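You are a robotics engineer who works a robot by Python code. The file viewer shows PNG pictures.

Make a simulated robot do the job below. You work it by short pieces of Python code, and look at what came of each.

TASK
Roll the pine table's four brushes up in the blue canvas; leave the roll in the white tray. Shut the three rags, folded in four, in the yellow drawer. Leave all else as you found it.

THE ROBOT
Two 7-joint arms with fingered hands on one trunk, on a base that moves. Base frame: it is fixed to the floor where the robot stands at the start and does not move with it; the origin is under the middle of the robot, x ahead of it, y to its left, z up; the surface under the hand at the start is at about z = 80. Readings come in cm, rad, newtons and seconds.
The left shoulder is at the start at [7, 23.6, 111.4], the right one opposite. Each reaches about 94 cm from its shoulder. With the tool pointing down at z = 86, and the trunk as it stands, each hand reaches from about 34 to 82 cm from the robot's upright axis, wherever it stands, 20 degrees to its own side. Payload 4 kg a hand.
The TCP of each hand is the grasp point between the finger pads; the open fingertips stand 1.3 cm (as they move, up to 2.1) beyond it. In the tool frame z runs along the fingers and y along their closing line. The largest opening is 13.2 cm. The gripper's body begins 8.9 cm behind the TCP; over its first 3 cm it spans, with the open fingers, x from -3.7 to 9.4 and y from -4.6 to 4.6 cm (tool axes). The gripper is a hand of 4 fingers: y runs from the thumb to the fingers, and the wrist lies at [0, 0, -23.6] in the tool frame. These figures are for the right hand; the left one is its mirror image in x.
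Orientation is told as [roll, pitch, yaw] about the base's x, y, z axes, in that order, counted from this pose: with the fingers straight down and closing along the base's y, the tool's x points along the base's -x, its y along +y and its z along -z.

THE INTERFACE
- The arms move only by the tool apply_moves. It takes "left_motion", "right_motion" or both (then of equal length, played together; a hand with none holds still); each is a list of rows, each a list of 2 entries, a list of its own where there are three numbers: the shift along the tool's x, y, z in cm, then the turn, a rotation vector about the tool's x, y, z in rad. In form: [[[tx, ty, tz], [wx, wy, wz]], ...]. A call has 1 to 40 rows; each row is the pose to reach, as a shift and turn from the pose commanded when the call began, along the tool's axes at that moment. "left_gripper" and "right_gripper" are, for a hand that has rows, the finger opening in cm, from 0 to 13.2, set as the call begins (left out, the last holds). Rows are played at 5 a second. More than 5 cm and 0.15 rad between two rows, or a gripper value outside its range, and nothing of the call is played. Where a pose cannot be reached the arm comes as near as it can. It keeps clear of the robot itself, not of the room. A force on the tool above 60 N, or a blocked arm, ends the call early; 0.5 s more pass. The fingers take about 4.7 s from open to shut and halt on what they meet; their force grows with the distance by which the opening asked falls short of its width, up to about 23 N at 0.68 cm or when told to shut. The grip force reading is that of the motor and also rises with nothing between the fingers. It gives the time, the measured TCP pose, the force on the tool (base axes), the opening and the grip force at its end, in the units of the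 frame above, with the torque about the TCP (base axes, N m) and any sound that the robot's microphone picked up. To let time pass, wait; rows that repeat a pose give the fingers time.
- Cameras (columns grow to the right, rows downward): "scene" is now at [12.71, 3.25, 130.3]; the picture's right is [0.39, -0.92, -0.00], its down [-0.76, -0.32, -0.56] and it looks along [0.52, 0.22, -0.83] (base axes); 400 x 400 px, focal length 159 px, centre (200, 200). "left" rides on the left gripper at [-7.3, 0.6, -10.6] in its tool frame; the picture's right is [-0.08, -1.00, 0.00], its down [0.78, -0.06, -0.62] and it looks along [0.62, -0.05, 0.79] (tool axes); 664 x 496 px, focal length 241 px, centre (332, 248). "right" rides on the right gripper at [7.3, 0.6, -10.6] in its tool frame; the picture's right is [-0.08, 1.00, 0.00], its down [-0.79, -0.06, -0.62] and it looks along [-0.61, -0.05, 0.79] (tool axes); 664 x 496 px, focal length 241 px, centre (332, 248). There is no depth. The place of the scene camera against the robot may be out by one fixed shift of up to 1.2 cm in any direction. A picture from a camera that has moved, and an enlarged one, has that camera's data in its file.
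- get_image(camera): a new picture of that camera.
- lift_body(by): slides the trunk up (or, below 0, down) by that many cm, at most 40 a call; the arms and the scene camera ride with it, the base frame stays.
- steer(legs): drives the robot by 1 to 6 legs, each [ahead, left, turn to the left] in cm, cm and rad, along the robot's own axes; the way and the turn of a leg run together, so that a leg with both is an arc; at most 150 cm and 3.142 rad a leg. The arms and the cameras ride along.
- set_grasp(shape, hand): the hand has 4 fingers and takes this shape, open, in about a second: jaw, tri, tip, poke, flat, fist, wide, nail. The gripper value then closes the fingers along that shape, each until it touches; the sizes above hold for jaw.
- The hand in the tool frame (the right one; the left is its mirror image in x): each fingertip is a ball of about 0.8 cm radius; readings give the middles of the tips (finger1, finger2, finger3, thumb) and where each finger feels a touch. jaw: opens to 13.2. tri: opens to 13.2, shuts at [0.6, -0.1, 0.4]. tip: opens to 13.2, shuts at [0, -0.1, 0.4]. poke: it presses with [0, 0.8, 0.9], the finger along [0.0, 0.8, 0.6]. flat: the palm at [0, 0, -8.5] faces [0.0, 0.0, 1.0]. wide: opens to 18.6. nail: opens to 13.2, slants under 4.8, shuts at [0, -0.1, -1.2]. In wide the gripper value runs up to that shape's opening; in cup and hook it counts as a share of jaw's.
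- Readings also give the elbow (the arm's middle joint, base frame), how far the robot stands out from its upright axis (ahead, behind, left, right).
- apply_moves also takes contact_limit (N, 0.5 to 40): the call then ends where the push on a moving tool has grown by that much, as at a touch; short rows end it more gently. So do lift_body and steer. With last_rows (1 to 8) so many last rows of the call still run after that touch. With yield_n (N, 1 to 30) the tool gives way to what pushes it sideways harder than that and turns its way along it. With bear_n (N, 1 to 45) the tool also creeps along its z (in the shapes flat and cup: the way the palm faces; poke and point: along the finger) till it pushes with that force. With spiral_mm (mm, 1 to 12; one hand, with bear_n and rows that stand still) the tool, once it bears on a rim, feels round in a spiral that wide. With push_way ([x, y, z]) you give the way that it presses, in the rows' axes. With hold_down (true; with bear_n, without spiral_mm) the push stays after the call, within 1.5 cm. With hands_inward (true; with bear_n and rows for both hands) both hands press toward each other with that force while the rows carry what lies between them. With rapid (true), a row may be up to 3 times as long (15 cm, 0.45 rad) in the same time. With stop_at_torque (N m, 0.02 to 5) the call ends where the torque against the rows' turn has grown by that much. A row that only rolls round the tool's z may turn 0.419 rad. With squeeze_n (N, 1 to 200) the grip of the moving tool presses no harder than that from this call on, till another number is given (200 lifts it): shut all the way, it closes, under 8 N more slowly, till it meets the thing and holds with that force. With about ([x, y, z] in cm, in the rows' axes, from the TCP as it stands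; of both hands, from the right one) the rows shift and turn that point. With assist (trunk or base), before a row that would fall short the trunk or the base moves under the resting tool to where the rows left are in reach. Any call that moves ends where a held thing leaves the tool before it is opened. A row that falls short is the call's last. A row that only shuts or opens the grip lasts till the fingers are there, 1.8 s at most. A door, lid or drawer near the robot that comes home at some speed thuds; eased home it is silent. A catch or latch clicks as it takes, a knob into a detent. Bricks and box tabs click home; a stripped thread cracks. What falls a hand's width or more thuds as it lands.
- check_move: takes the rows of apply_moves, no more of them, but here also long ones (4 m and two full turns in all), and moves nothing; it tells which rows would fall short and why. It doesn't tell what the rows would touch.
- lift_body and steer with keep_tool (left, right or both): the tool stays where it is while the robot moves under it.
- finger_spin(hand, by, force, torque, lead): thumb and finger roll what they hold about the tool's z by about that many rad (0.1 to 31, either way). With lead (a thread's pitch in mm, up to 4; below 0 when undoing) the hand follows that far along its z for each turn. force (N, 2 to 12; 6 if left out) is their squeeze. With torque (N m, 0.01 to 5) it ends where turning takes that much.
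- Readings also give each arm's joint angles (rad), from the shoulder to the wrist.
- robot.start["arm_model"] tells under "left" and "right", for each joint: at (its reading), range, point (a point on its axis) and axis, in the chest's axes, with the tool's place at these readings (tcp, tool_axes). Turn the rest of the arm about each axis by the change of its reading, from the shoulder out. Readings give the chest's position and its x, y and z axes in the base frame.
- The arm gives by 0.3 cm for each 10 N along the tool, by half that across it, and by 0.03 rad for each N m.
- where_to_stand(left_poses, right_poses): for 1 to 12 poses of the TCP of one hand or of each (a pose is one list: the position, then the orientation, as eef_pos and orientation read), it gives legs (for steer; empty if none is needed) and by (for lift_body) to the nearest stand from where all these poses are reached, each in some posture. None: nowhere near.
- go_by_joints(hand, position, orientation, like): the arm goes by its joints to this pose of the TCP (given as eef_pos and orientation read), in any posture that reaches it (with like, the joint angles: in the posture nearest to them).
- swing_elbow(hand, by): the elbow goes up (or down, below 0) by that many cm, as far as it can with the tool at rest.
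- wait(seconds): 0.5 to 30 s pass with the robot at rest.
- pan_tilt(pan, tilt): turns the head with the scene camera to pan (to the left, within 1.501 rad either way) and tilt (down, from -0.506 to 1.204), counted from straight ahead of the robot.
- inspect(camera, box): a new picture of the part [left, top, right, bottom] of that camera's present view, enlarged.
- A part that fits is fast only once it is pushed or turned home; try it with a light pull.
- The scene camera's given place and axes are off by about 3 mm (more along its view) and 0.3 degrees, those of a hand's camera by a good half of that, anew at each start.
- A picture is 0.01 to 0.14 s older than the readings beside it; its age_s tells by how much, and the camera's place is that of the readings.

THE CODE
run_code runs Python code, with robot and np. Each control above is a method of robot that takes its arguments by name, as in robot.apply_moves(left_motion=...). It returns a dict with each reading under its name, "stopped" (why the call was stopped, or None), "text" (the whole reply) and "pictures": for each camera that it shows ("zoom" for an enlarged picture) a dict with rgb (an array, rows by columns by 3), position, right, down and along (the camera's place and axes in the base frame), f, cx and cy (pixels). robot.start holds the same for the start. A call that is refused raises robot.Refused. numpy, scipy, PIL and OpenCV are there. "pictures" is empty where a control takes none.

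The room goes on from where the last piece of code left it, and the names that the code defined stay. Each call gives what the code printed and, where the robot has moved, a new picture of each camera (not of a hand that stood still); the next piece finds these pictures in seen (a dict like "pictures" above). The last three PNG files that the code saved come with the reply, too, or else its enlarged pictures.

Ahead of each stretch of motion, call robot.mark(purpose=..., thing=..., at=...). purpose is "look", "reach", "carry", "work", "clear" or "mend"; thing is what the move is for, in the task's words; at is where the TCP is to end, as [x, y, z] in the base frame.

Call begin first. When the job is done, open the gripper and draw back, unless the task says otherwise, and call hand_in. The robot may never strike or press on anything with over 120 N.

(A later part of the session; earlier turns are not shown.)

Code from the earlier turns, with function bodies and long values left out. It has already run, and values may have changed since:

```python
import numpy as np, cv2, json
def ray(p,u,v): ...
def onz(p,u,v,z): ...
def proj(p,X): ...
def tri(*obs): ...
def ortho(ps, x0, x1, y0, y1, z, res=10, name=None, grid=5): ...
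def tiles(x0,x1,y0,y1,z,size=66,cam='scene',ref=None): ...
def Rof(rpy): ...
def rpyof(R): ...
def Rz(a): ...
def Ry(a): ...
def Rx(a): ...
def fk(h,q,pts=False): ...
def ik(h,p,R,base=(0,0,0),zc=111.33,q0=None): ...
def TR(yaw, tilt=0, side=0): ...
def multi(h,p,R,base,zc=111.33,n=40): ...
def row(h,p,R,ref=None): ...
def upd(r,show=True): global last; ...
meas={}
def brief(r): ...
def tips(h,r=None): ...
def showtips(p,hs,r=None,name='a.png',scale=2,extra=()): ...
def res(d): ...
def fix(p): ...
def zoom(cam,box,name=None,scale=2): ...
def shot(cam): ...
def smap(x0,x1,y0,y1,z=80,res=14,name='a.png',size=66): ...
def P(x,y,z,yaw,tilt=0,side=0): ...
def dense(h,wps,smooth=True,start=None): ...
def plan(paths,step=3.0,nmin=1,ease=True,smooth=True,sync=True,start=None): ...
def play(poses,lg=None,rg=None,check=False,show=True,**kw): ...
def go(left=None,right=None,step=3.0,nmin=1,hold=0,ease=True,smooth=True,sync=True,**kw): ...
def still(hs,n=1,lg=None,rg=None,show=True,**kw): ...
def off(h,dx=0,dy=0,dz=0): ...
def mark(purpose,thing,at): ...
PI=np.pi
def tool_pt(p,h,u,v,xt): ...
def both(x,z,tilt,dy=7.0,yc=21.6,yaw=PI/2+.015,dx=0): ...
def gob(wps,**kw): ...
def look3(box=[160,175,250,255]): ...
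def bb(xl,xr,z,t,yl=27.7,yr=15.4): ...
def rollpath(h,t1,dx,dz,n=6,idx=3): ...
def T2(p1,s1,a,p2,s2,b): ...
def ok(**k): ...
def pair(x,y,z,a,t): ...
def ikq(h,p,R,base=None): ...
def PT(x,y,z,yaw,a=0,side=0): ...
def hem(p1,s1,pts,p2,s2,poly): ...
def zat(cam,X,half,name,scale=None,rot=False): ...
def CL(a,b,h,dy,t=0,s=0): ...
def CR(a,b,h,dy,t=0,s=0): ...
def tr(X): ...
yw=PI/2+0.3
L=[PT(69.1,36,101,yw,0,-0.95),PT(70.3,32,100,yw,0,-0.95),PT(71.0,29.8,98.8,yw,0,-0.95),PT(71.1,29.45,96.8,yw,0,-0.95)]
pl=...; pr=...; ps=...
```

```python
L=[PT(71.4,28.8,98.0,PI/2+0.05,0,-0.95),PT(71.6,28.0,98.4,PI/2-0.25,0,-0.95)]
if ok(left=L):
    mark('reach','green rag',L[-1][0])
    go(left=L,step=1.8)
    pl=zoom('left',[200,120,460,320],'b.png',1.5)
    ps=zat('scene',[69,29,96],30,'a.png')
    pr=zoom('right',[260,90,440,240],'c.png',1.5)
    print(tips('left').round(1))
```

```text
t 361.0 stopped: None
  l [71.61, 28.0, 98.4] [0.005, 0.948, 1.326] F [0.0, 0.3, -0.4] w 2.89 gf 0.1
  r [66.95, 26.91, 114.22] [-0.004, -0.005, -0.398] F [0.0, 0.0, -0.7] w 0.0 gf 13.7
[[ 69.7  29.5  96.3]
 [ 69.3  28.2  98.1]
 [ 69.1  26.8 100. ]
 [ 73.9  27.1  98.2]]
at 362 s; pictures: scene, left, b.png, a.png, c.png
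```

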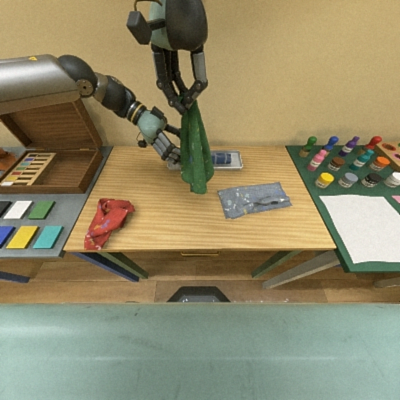

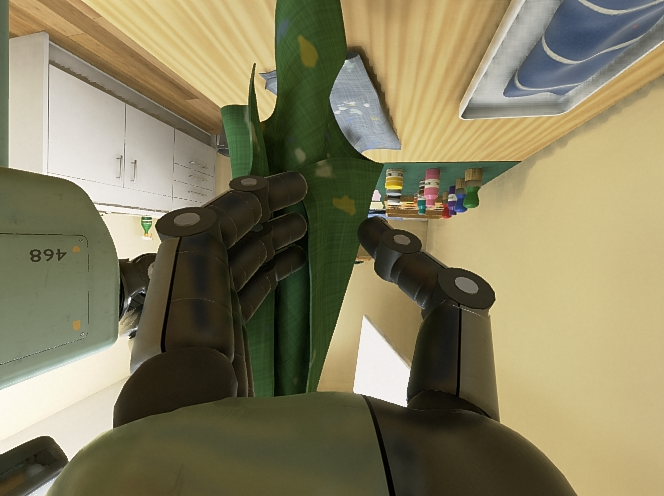

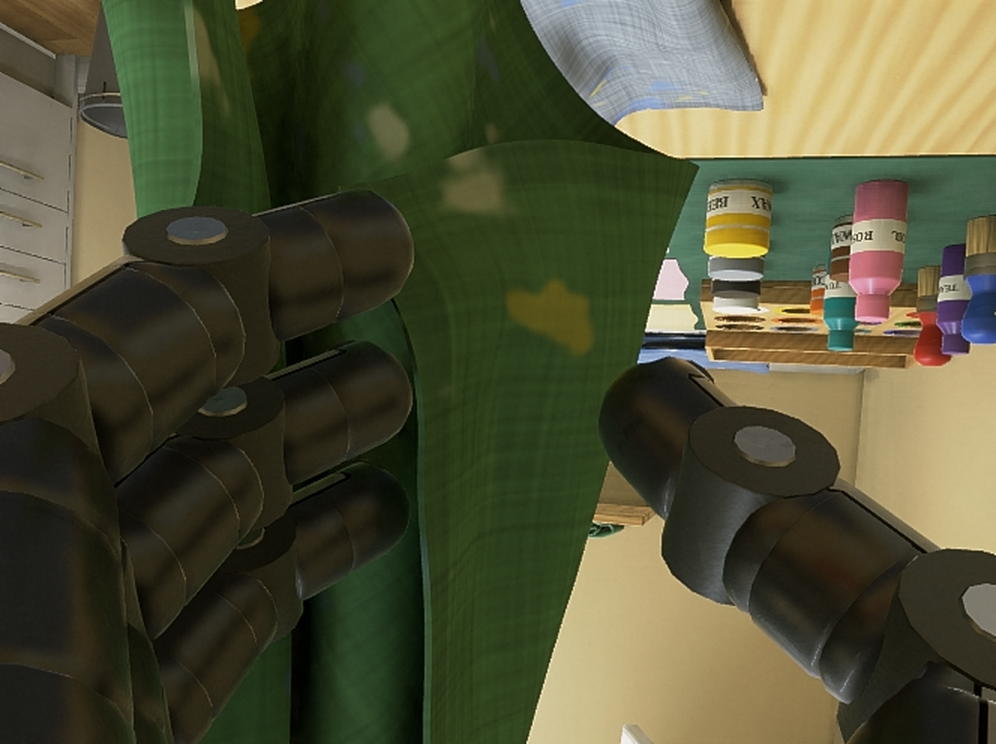

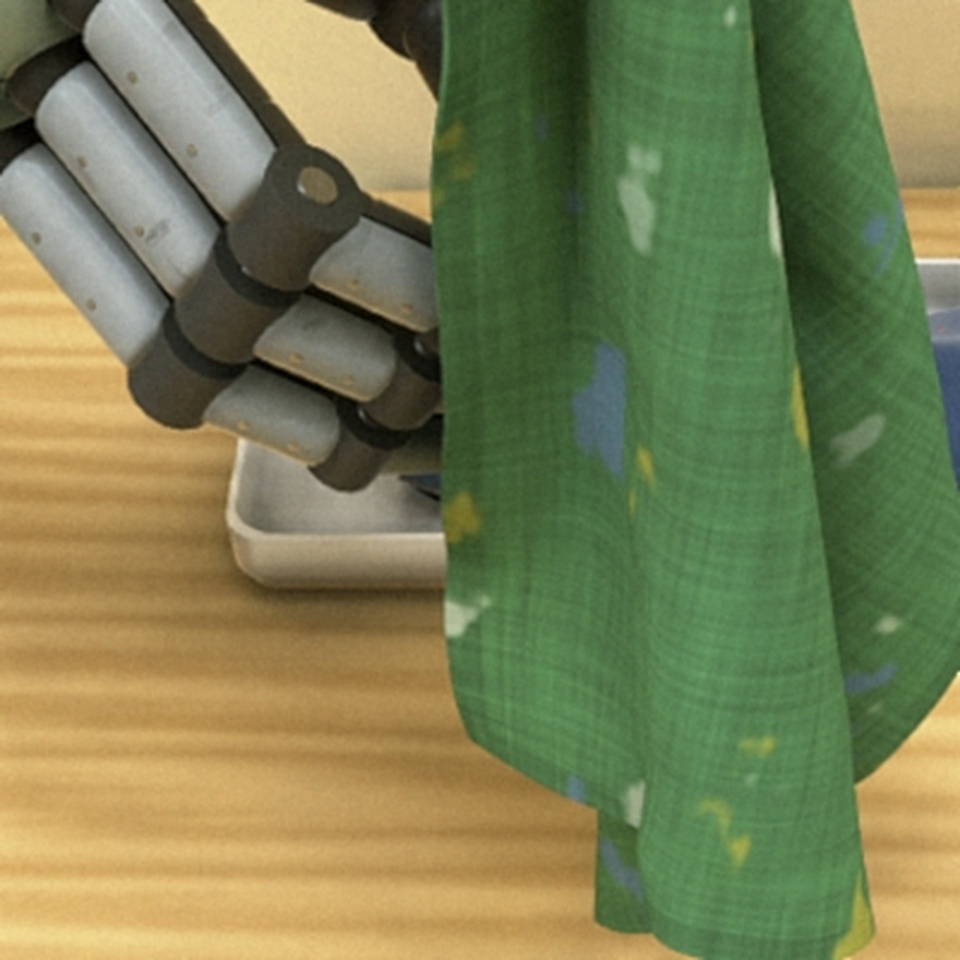

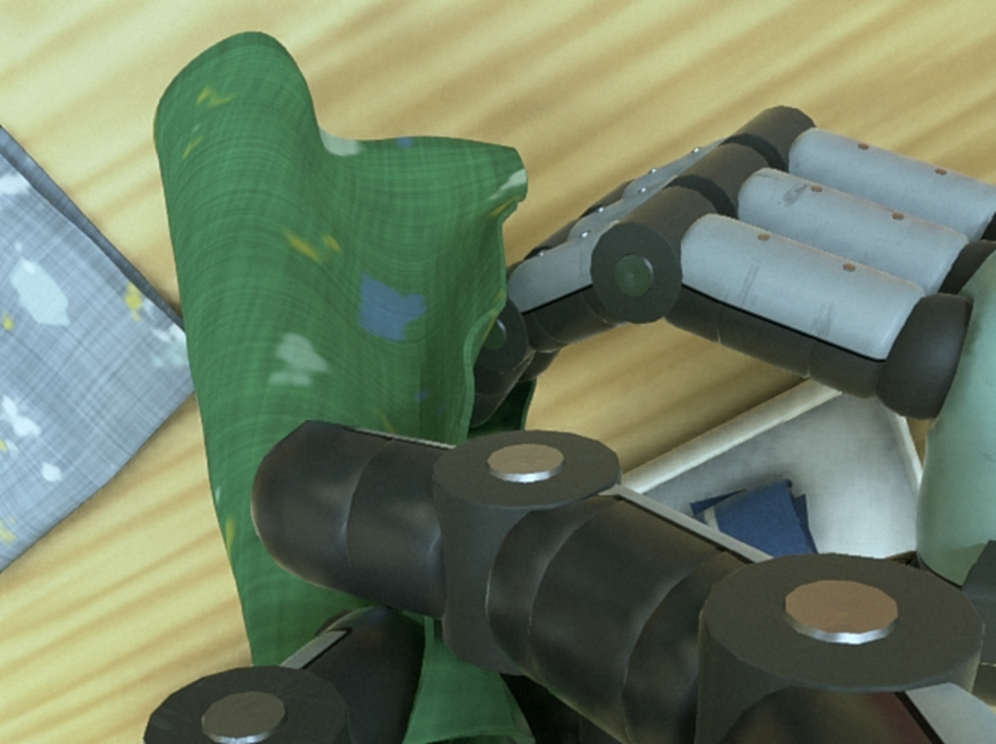

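```python
hem(pr,1.5,[(535,383),(531,405),(526,428)],pl,1.5,[(428,740),(422,500),(415,360),(392,298),(340,190)])
print(T2(ps,2.4,(470,738),pr,1.5,(517,150)),T2(ps,2.4,(460,515),pr,1.5,(500,208)))
for nm,uv in [('yellow',(552,317)),('white',(470,185)),('tip',(340,188))]:
    o,d=ray(pl,uv[0]/1.5,uv[1]/1.5);print(nm,[(o+d*(z-o[2])/d[2]).round(1) for z in(94.8,95.5,96.8)])
```

```text
(535, 383) [417. 390.] [70.27 28.3  98.07] 0.0
(531, 405) [420. 458.] [70.32 28.1  99.04] 0.0
(526, 428) [423. 524.] [ 70.36  27.89 100.01] 0.0
(array([67.39, 29.65, 90.09]), 0.1) (array([66.86, 29.07, 96.9 ]), 0.0)
yellow [array([69.6, 12.9, 94.8]), array([70.4, 17.9, 95.5]), array([72. , 27.1, 96.8])]
white [array([70.5, 27. , 94.8]), array([71.2, 29.4, 95.5]), array([72.4, 34. , 96.8])]
tip [array([68.3, 26.7, 94.8]), array([69.3, 29.2, 95.5]), array([71.3, 33.9, 96.8])]
at 362 s; pictures: none, as the robot has not moved
```

```python
L=[PT(72.3,27.3,98.2,PI/2-0.25,0,-1.1),PT(72.9,26.8,97.6,PI/2-0.2,0,-1.25)]
if ok(left=L):
    mark('reach','green rag',L[-1][0])
    go(left=L,step=1.0,lg=2.0)
    pl=zoom('left',[200,120,460,320],'b.png',1.5)
    pr=zoom('right',[260,90,440,240],'c.png',1.5)
    print(tips('left').round(1))
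```

```text
t 364.2 stopped: None
  l [72.85, 26.84, 97.58] [-0.007, 1.251, 1.365] F [0.0, 0.4, -0.6] w 2.21 gf 0.0
  r [66.95, 26.93, 114.23] [-0.004, -0.005, -0.398] F [-0.1, 0.2, -0.7] w 0.0 gf 14.4
[[71.1 27.5 95.2]
 [70.9 26.7 97.4]
 [70.9 26.  99.6]
 [74.8 26.1 97.5]]
at 364 s; pictures: scene, left, b.png, c.png
```

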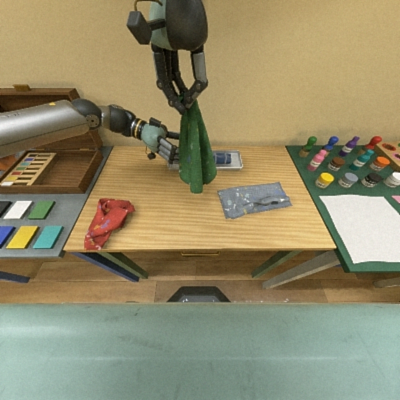

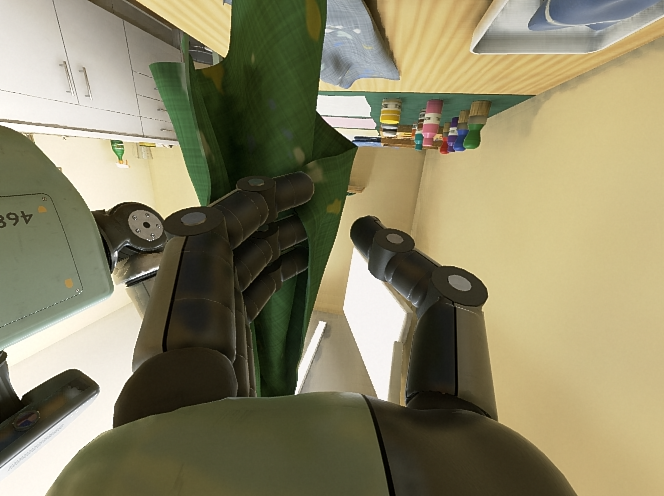

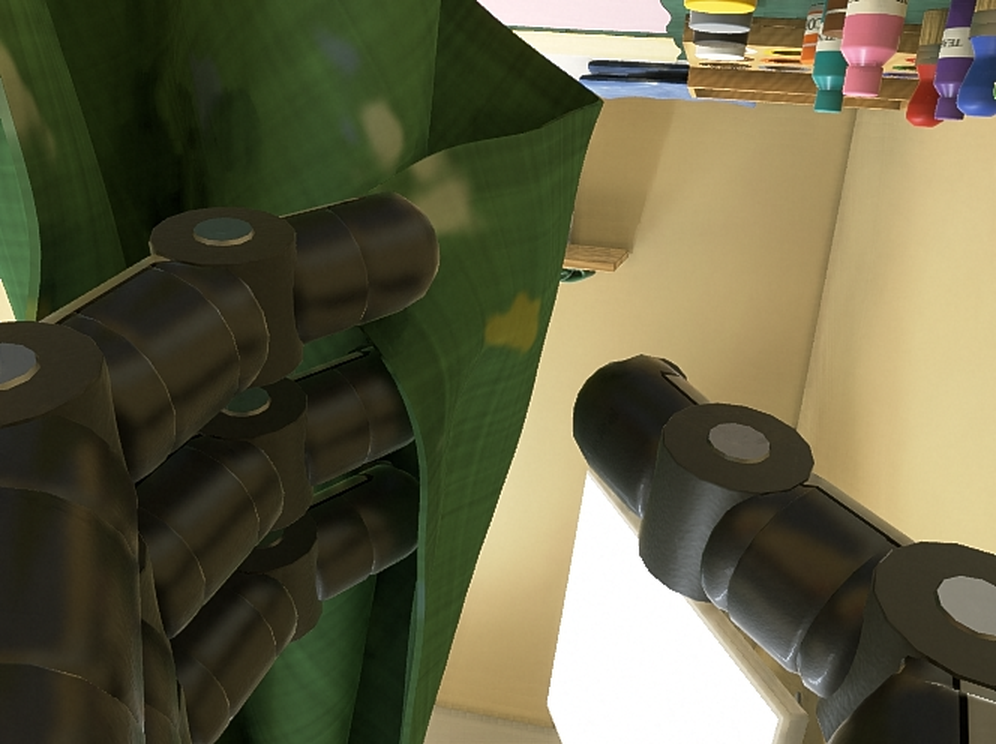

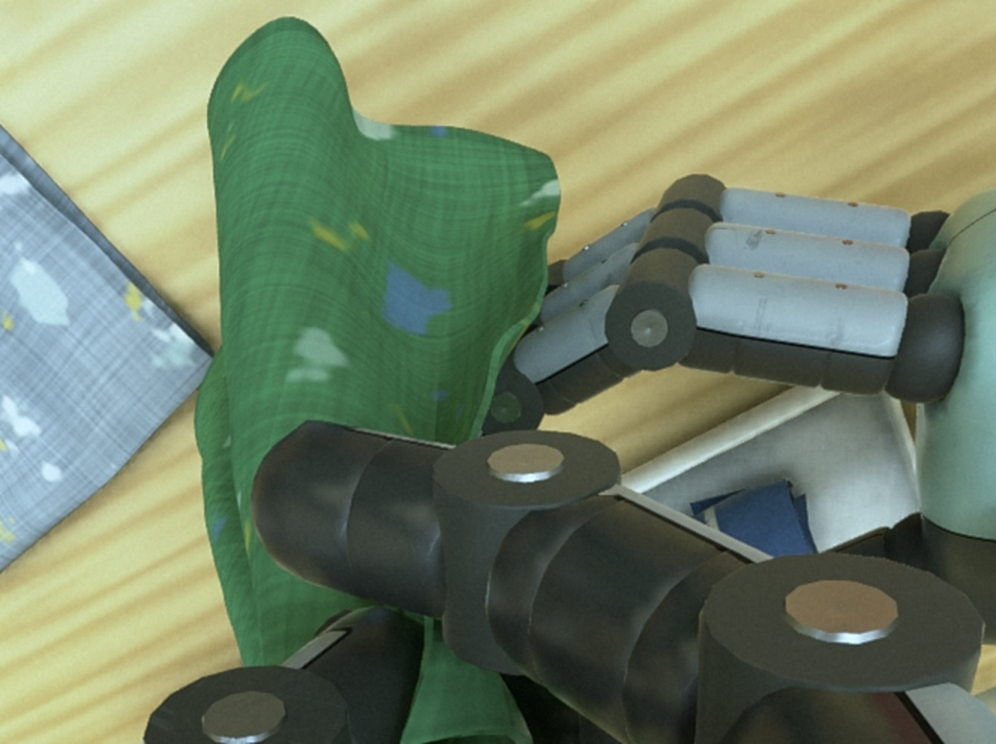

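```python
go(left=off('left',0.15,-0.5,0),nmin=2,hold=4,lg=0,squeeze_n=14)
pl=zoom('left',[240,140,420,290],'b.png',1.5)
```

```text
t 366.1 stopped: None
  l [73.06, 26.37, 97.64] [-0.009, 1.251, 1.363] F [-0.1, 0.4, 0.1] w 0.0 gf 7.0
  r [66.96, 26.92, 114.21] [-0.004, -0.005, -0.398] F [0.3, 0.2, -1.2] w 0.0 gf 14.1
at 366 s; pictures: scene, left, b.png
```

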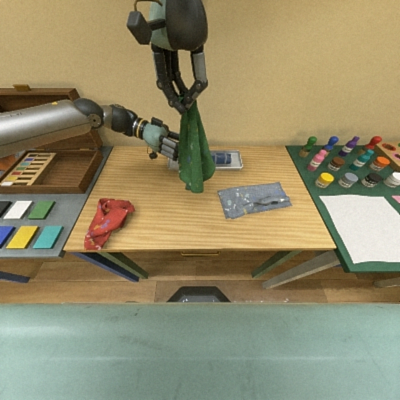

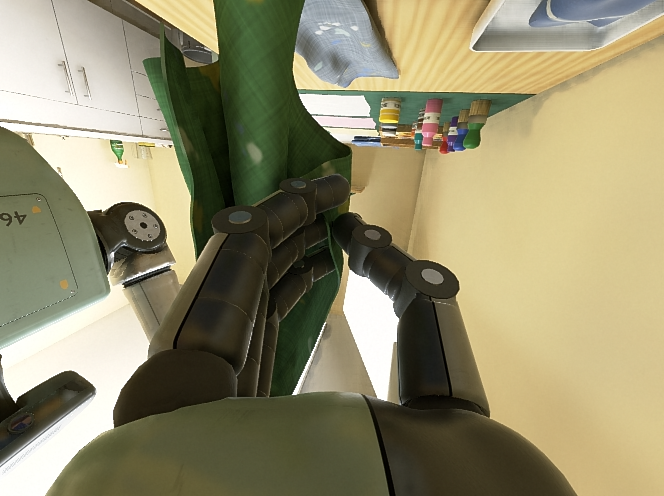

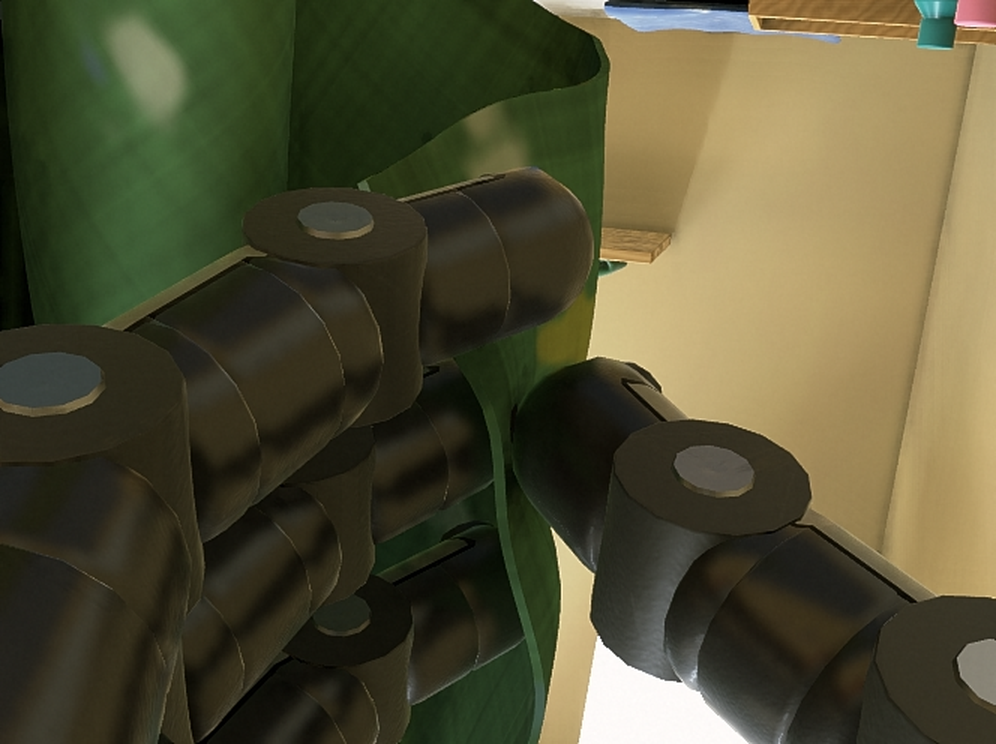

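```python
L=[PT(72,32,99.5,PI/2-0.2,0,-1.05),PT(68,38.5,103,PI/2-0.1,0,-0.6),PT(63,41.3,107,PI/2,0,-0.15)]
Rr=[PT(66.3,26,113.5,0.2,0,0),PT(64.5,24.7,110.5,1.0,0,0.0),PT(63,24,107,PI/2,0,0.0)]
print([np.linalg.norm(a[0]-b[0]).round(1) for a,b in zip(L,Rr)])
if ok(left=L,right=Rr):
    r=upd(robot.wait(seconds=0.5))
    if r['left_gripper_force']>6:
        mark('work','green rag',L[-1][0])
        go(left=L,right=Rr,step=2.2)
    ps=zat('scene',[63,33,97],70,'a.png')
    pl=zoom('left',[200,30,480,380],'b.png',1.5);pr=zoom('right',[200,30,480,380],'c.png',1.5)
```

```text
[np.float64(16.3), np.float64(16.1), np.float64(17.3)]
t 369.0 stopped: None
  l [73.06, 26.37, 97.65] [-0.01, 1.251, 1.362] F [-0.4, 0.4, 0.9] w 0.0 gf 13.4
  r [66.96, 26.92, 114.18] [-0.004, -0.004, -0.398] F [0.7, 0.0, -2.2] w 0.0 gf 14.7
t 375.3 stopped: None
  l [63.01, 41.28, 107.0] [0.004, 0.147, 1.571] F [0.1, 0.3, -0.2] w 0.0 gf 13.8
  r [62.99, 24.02, 107.07] [0.007, -0.002, 1.569] F [-0.1, 0.1, -0.7] w 0.0 gf 14.2
at 377 s; pictures: scene, right, left, a.png, b.png, c.png
```

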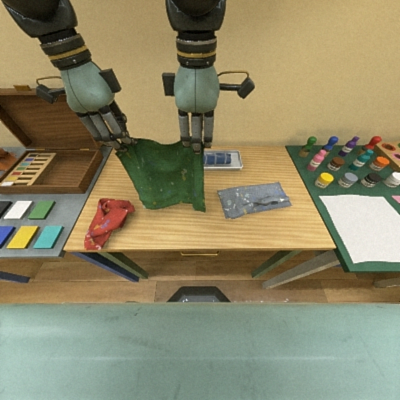

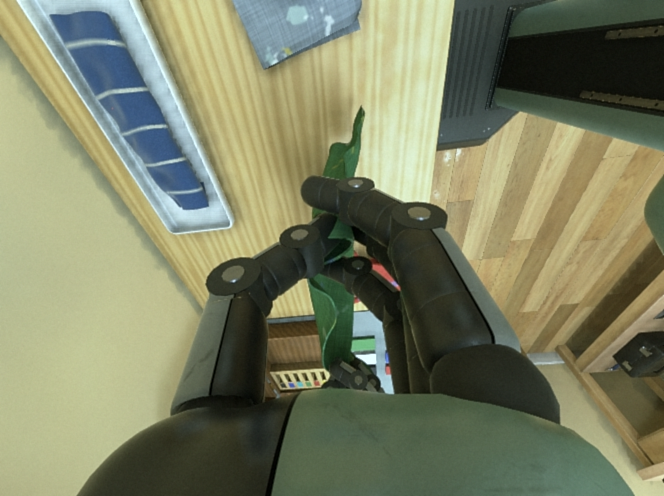

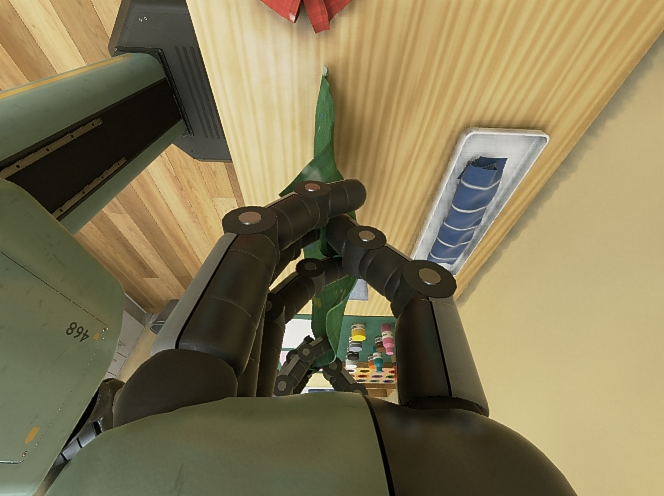

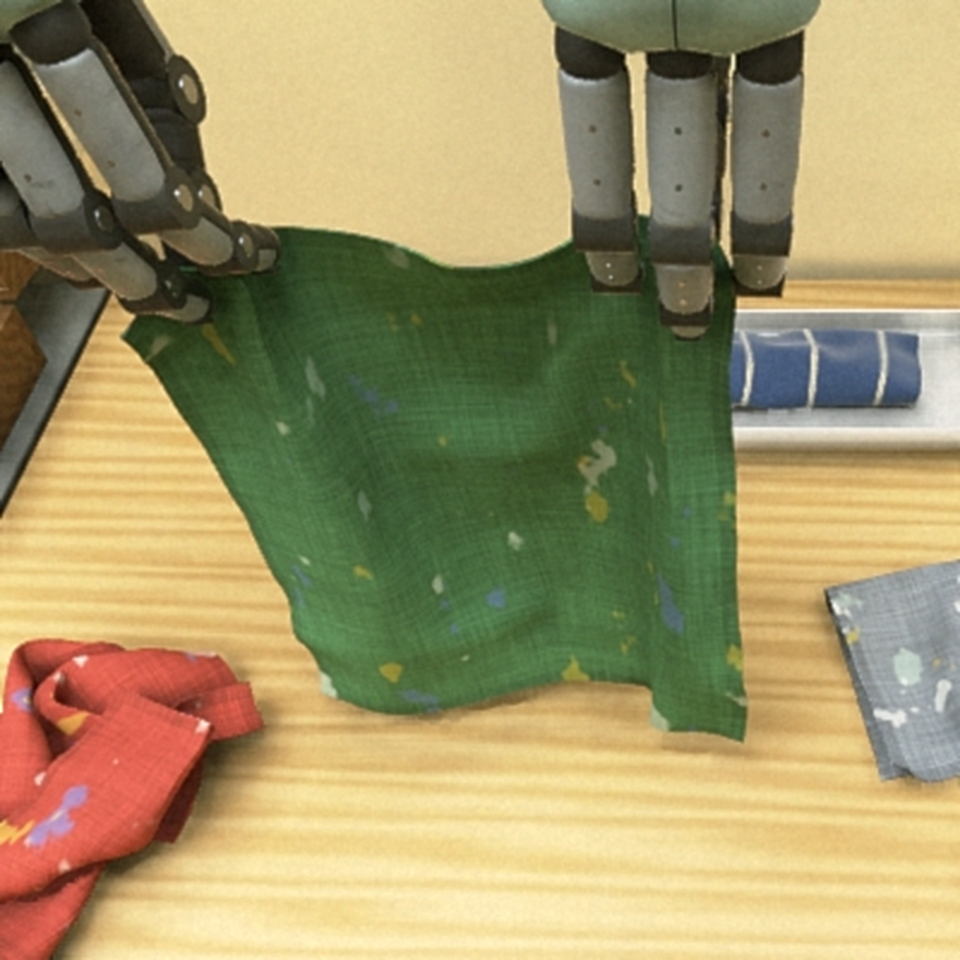

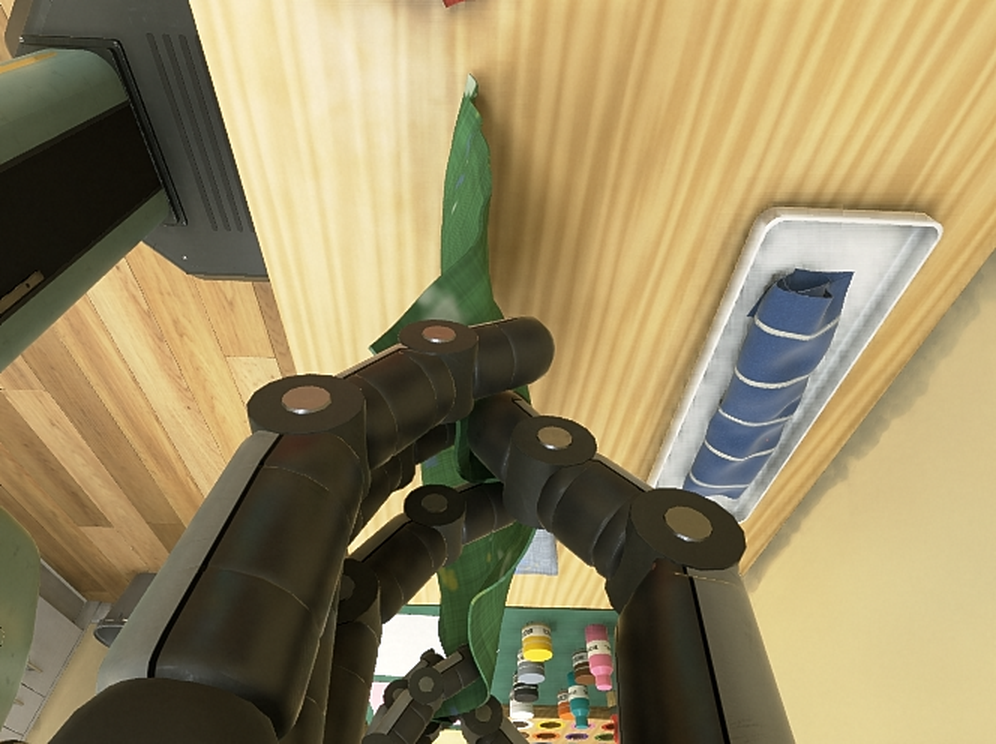

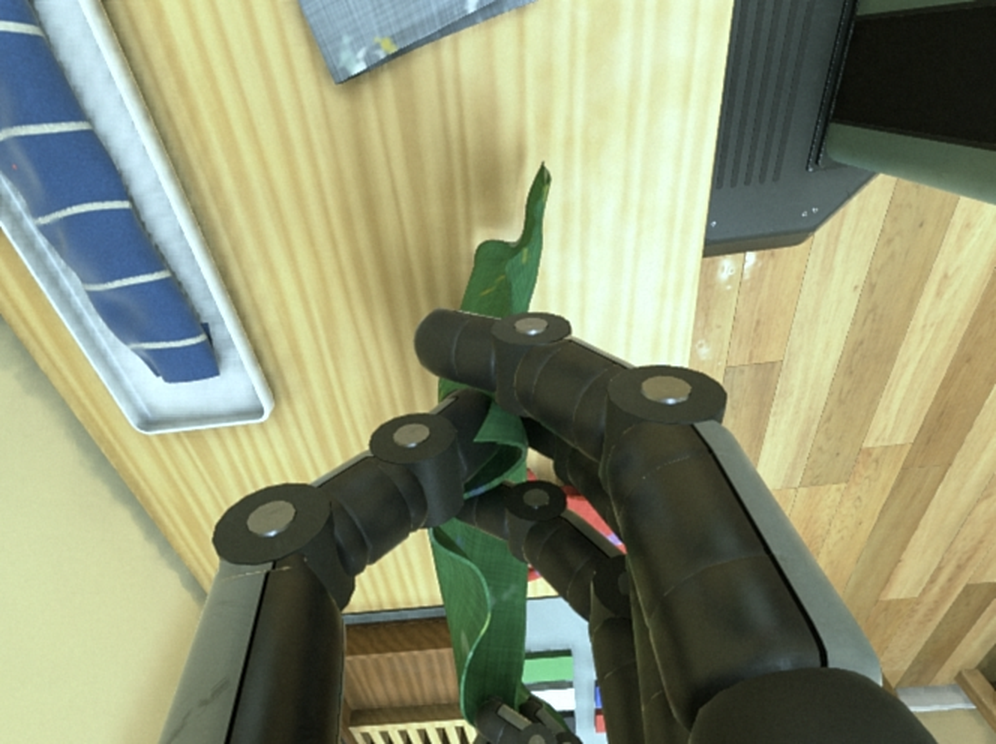

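```python
bl=T2(ps,2.4,(325,690),pl,1.5,(471,74));br=T2(ps,2.4,(744,742),pr,1.5,(543,162));tl=T2(ps,2.4,(122,338),pl,1.5,(370,349))
print(bl,br,tl,np.linalg.norm(bl[0]-tl[0]),np.linalg.norm(bl[0]-meas['left'][0]),np.linalg.norm(br[0]-meas['right'][0]),np.linalg.norm(tl[0]-meas['left'][0]))
zl=106.5-(bl[0][2]-80);zr=106.5-(br[0][2]-80);print(zl,zr)
```

```text
(array([61.98, 43.95, 81.35]), 0.29) (array([58.96, 21.44, 83.14]), 0.15) (array([ 60.12,  42.94, 106.26]), 0.08) 24.99975599880928 25.80915147772201 24.403733320949065 3.4139859402170925
105.15 103.36
at 377 s; pictures: none, as the robot has not moved
```

```python
L=[PT(62.6,42,106.3,PI/2,0,-0.08),PT(65,42.2,103.2,PI/2,0,0),PT(70,42.2,99.8,PI/2,0,0),PT(78,42.2,93.5,PI/2,0,0)]
Rr=[PT(62.6,23.5,105.2,PI/2,0,-0.05),PT(65,23.3,101.8,PI/2,0,-0.05),PT(70,23.3,98.4,PI/2,0,-0.05),PT(78,23.3,92.2,PI/2,0,-0.05)]
if ok(left=L,right=Rr):
    mark('work','green rag',L[-1][0])
    go(left=L,right=Rr,step=1.7)
    ps=zat('scene',[69,33,86],55,'a.png')
    pl=zoom('left',[100,30,480,380],'b.png',1.5);pr=zoom('right',[200,30,580,380],'c.png',1.5)
```

```text
t 380.8 stopped: None
  l [78.04, 42.11, 93.59] [-0.002, -0.002, 1.567] F [0.2, -0.3, -0.2] w 0.0 gf 14.0
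  r [78.05, 23.28, 92.27] [-0.007, 0.047, 1.572] F [-0.1, 0.5, -0.8] w 0.0 gf 13.8
at 381 s; pictures: scene, right, left, a.png, b.png, c.png
```

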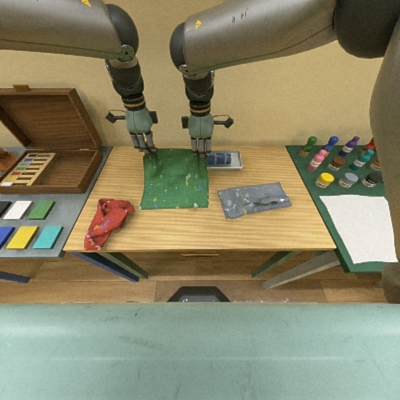

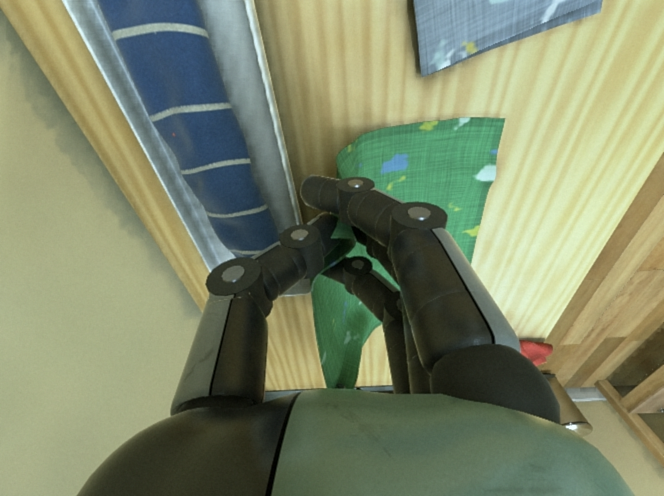

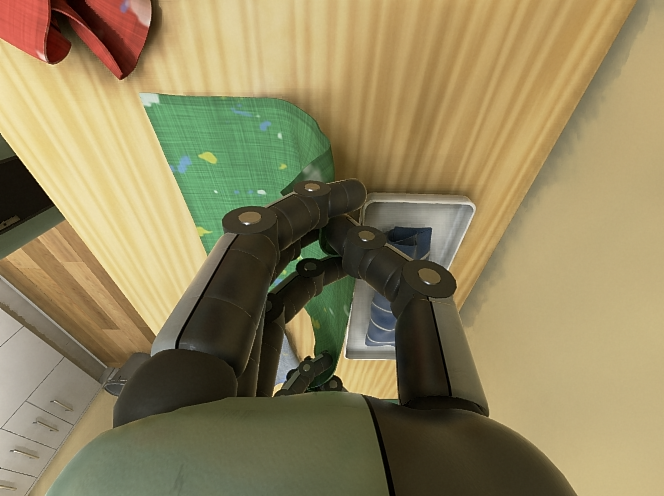

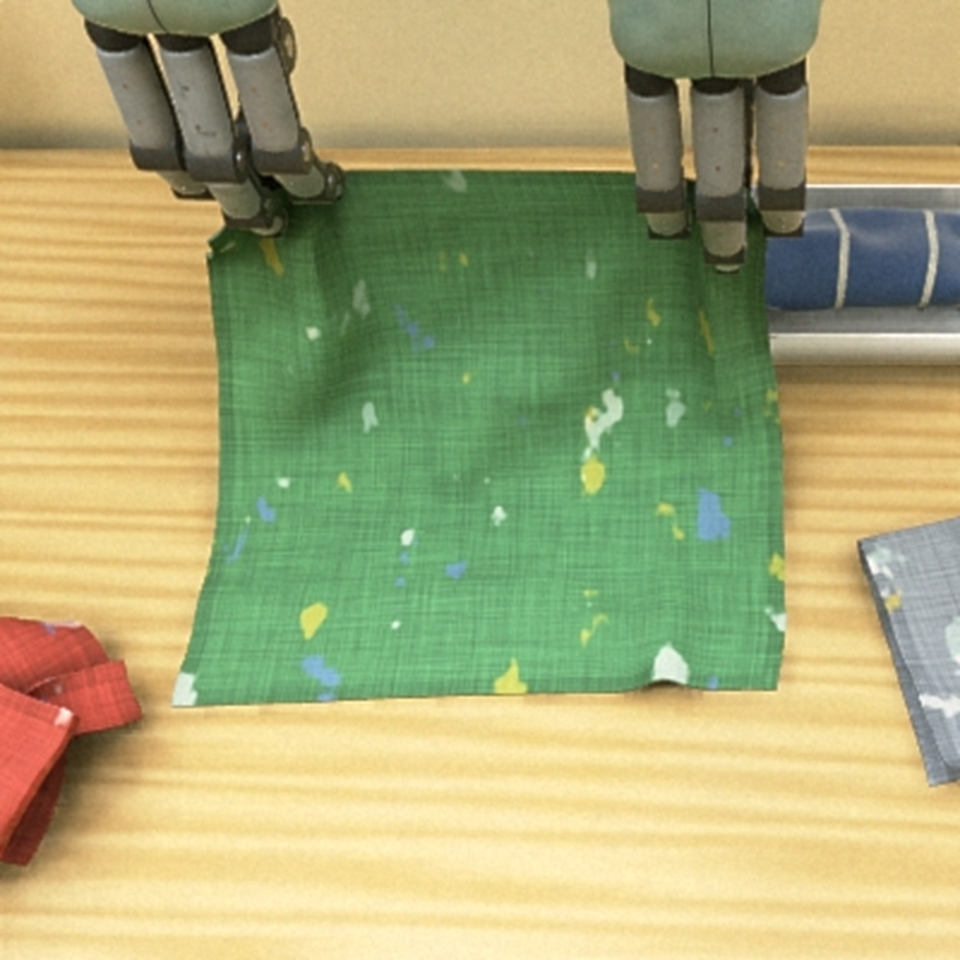

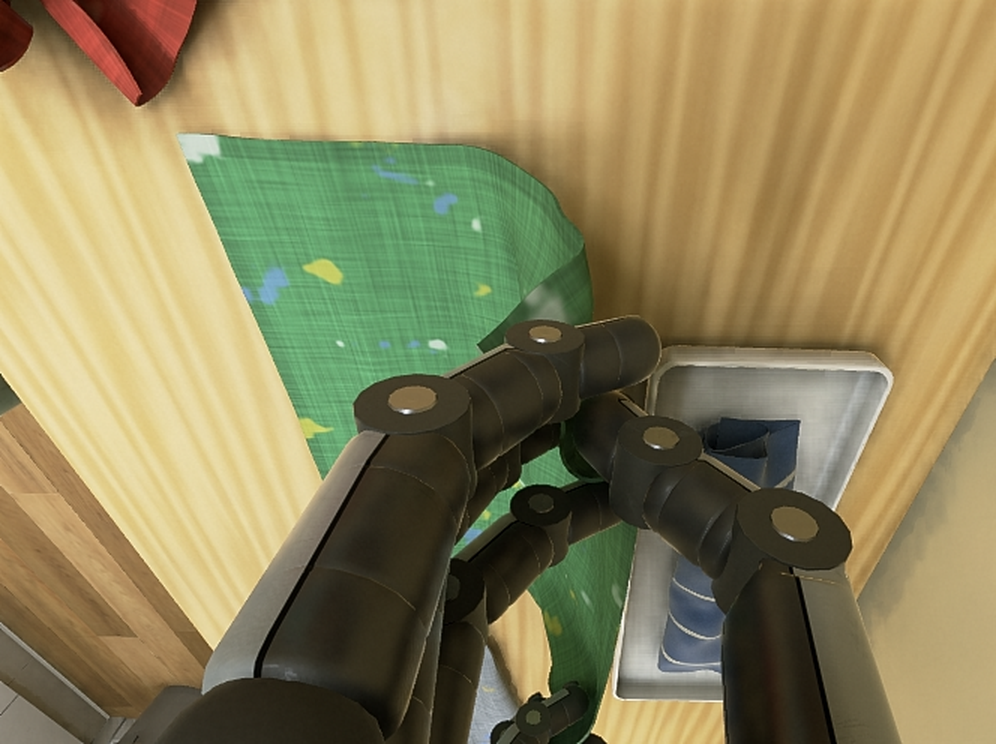

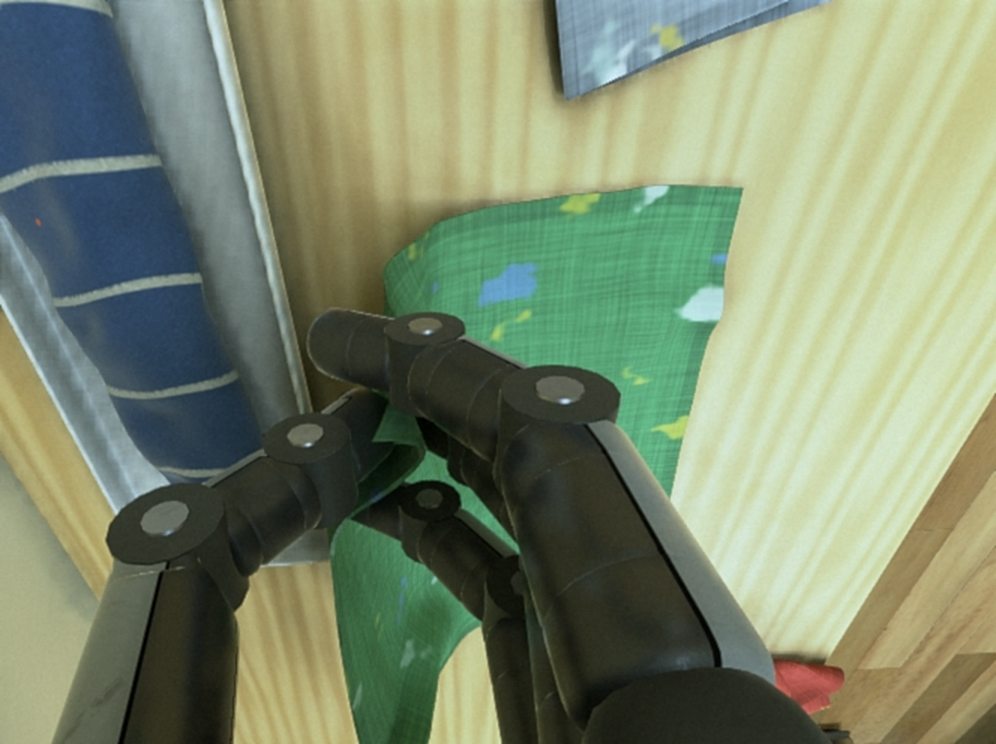

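```python
a=T2(ps,2.4,(172,706),pl,1.5,(178,133));b=T2(ps,2.4,(777,690),pr,1.5,(743,187));print(a,b)
A=a[0][:2];B=b[0][:2];W=np.linalg.norm(A-B)
v=(A-B)/W;u=np.array([v[1],-v[0]]);th=np.arctan2(u[1],u[0]);print(W,th)
print([( round((meas[h][0][:2]-c)@u,1),round((meas[h][0][:2]-c)@v,1)) for h,c in(('left',A),('right',B))])
sl=(W-4.8-19.2)/2
L=[CL(10.5,3+sl,11.8,0,-.05,0),CL(5.5,3+sl,7.8,0,-.12,0),CL(2.5,3+sl,2.5,0,-.2,0)]
Rr=[CR(10.8,1.8+sl,10.6,0,-.05,-.03),CR(6.4,1.8+sl,7.1,-.05,-.12,0),CR(3.8,1.8+sl,2.5,-.1,-.2,0)]
print([np.linalg.norm(a[0]-b[0]).round(1) for a,b in zip(L,Rr)])
if ok(left=L,right=Rr):
    mark('work','green rag',L[-1][0])
    go(left=L,right=Rr,step=1.6)
    ps=zat('scene',[68,33,82],50,'a.png')
    pl=zoom('left',[150,30,550,380],'b.png',1.5);pr=zoom('right',[130,30,530,380],'c.png',1.5)
```

```text
(array([61.23, 45.93, 79.92]), 0.04) (array([63.12, 20.38, 79.98]), 0.03)
25.619808742455515 0.07383811930123382
[(np.float64(16.5), np.float64(-5.0)), (np.float64(15.1), np.float64(1.8))]
[np.float64(19.2), np.float64(19.2), np.float64(19.2)]
t 384.3 stopped: None
  l [64.01, 42.21, 82.46] [-0.202, 0.006, 1.646] F [0.0, -0.9, 0.2] w 0.0 gf 13.9
  r [66.71, 23.28, 82.51] [-0.197, 0.002, 1.546] F [-0.8, 1.8, -1.3] w 0.0 gf 14.2
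at 384 s; pictures: scene, right, left, a.png, b.png, c.png
```

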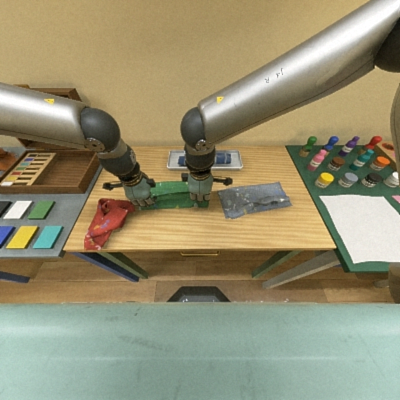

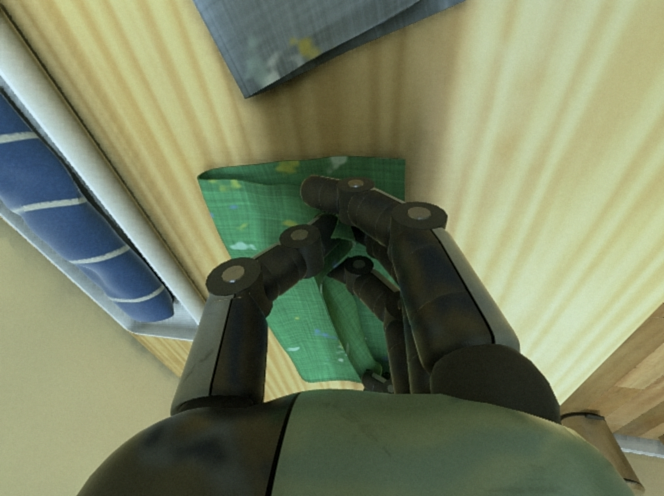

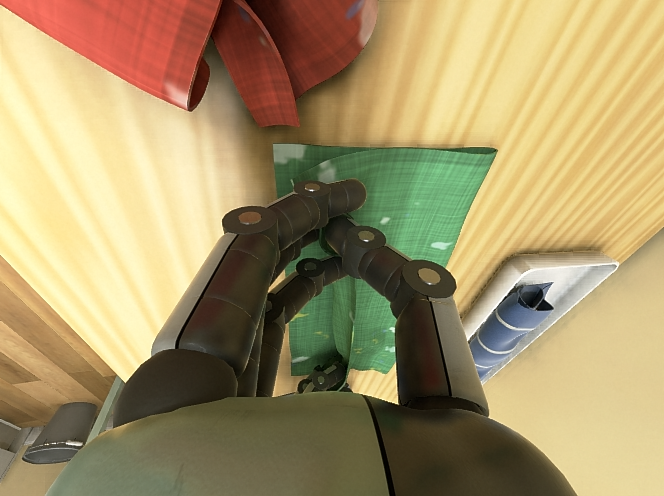

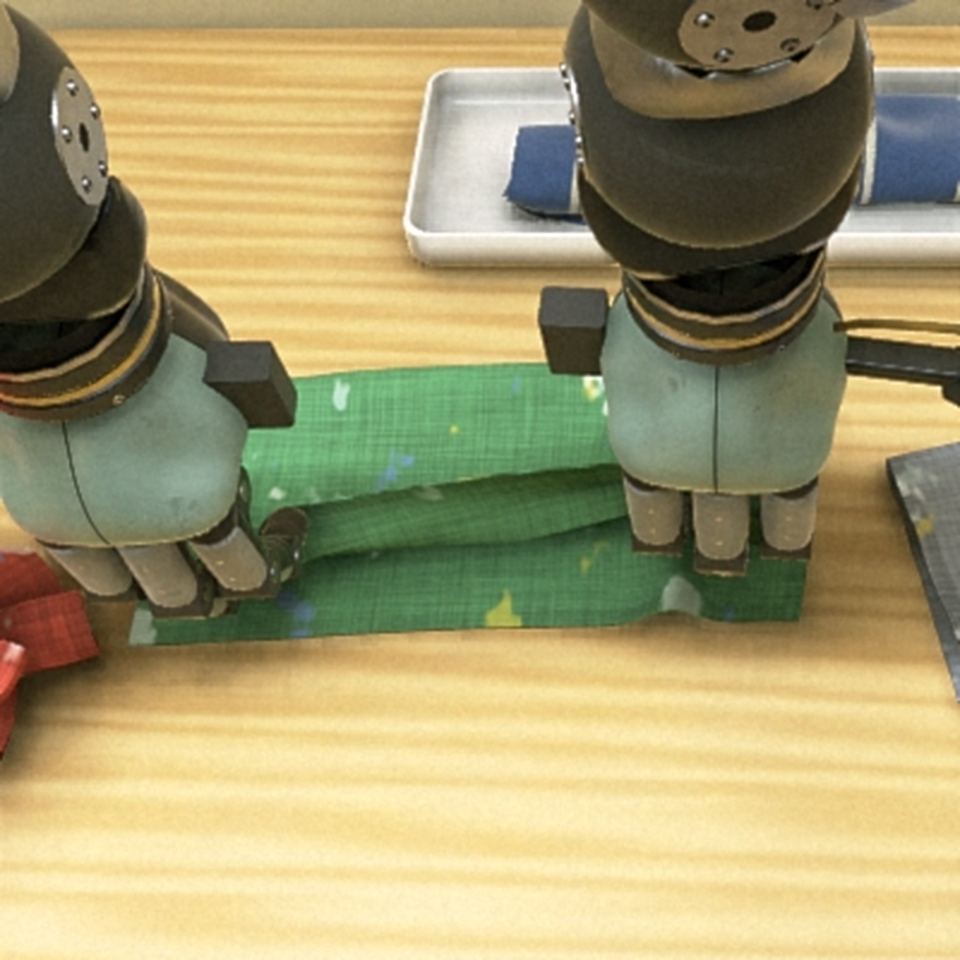

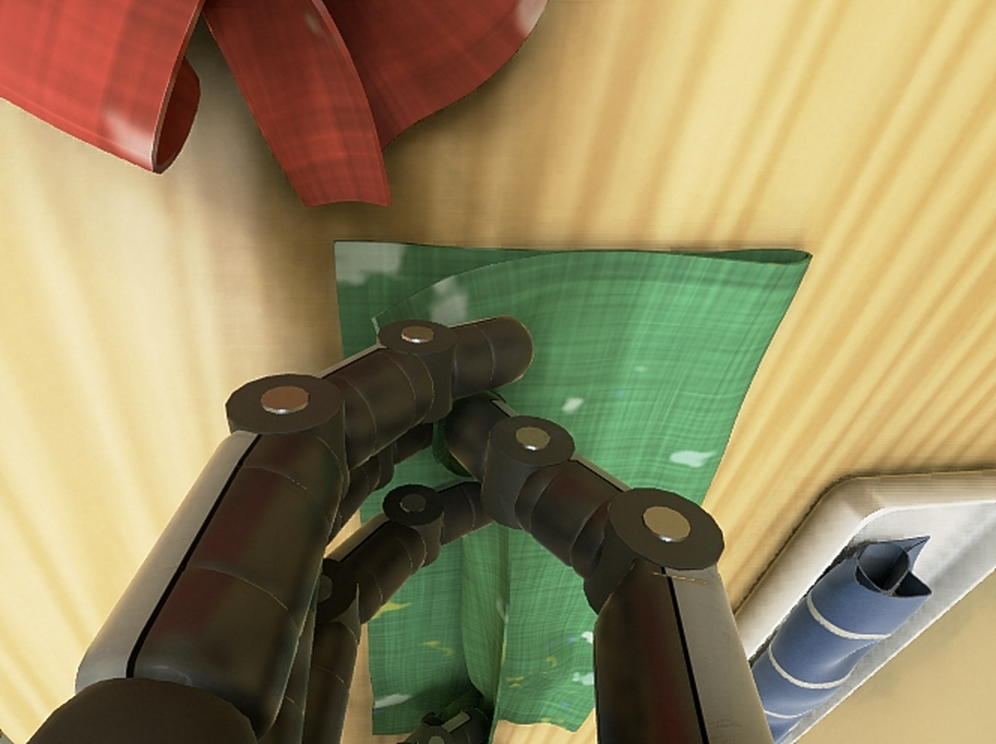

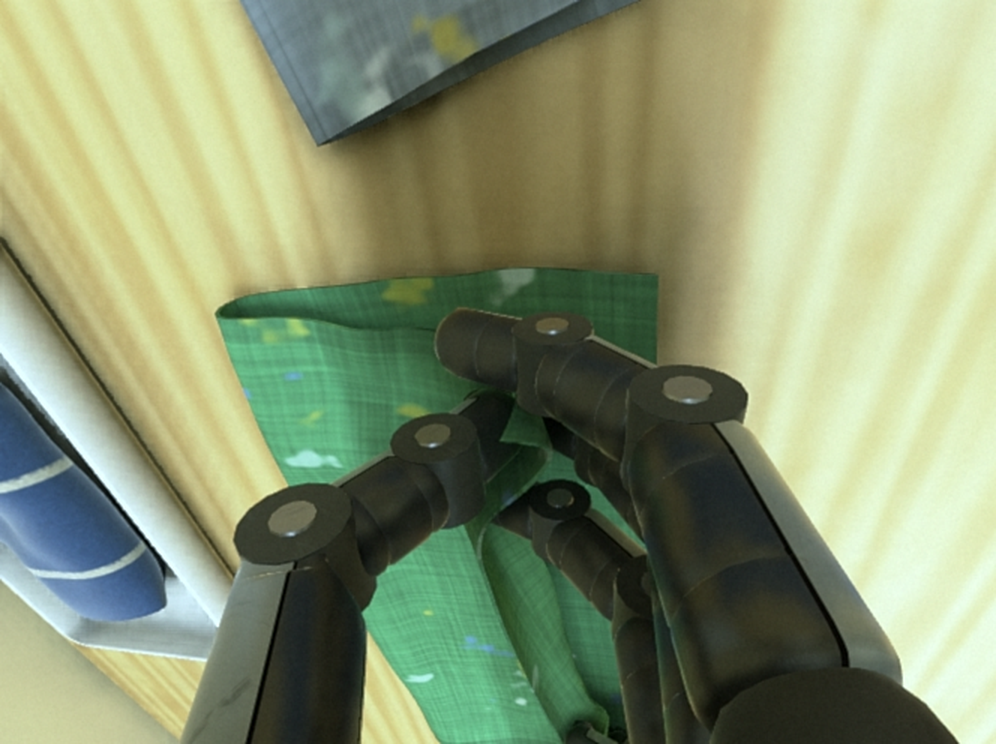

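```python
fl=onz(pl,812/1.5,256/1.5,80.5);fr=onz(pr,217/1.5,315/1.5,80.8);a=onz(pl,335/1.5,241/1.5,80);b=onz(pr,657/1.5,275/1.5,80)
dl,dr=(fl-a)[:2]@u,(fr-b)[:2]@u;print(dl,dr,a,b)
L=[CL(1.8,3+sl,4.5,0,-.2,0),CL(-1,1,10,0,-.1,0),PT(57,52,94,PI/2,-0.05,-0.1)]
Rr=[CR(3.1,1.8+sl,4.5,-.1,-.2,0),CR(1,1,10,-.1,-.1,0.1),PT(60,17,95,PI/2,0,0.4)]
if min(dl,dr)>11.3 and max(dl,dr)<13.6 and ok(left=L,right=Rr):
    mark('clear','green rag',L[-1][0])
    still(['left','right'],n=5,lg=3.2,rg=3.2)
    go(left=L,right=Rr,step=2.2)
    smap(42,80,16,68,80.3,18,'a.png')
    pl=zoom('left',[120,0,560,330],'b.png',1.5)
```

```text
12.695727542362457 11.935505742257678 [60.89 45.74 80.  ] [63.12 20.3  80.  ]
t 386.0 stopped: None
  l [64.01, 42.24, 82.48] [-0.203, 0.005, 1.648] F [0.0, 0.3, 0.2] w 3.2 gf 0.0
  r [66.72, 23.26, 82.54] [-0.197, 0.002, 1.545] F [-0.5, 0.5, -1.1] w 3.2 gf 0.1
t 388.7 stopped: None
  l [57.0, 51.92, 94.0] [-0.045, 0.101, 1.567] F [-0.1, 0.1, 0.1] w 3.2 gf 0.1
  r [59.91, 16.99, 94.96] [-0.007, -0.401, 1.571] F [-0.7, -0.7, -0.5] w 3.2 gf 0.2
at 389 s; pictures: scene, right, left, a.png, b.png
```

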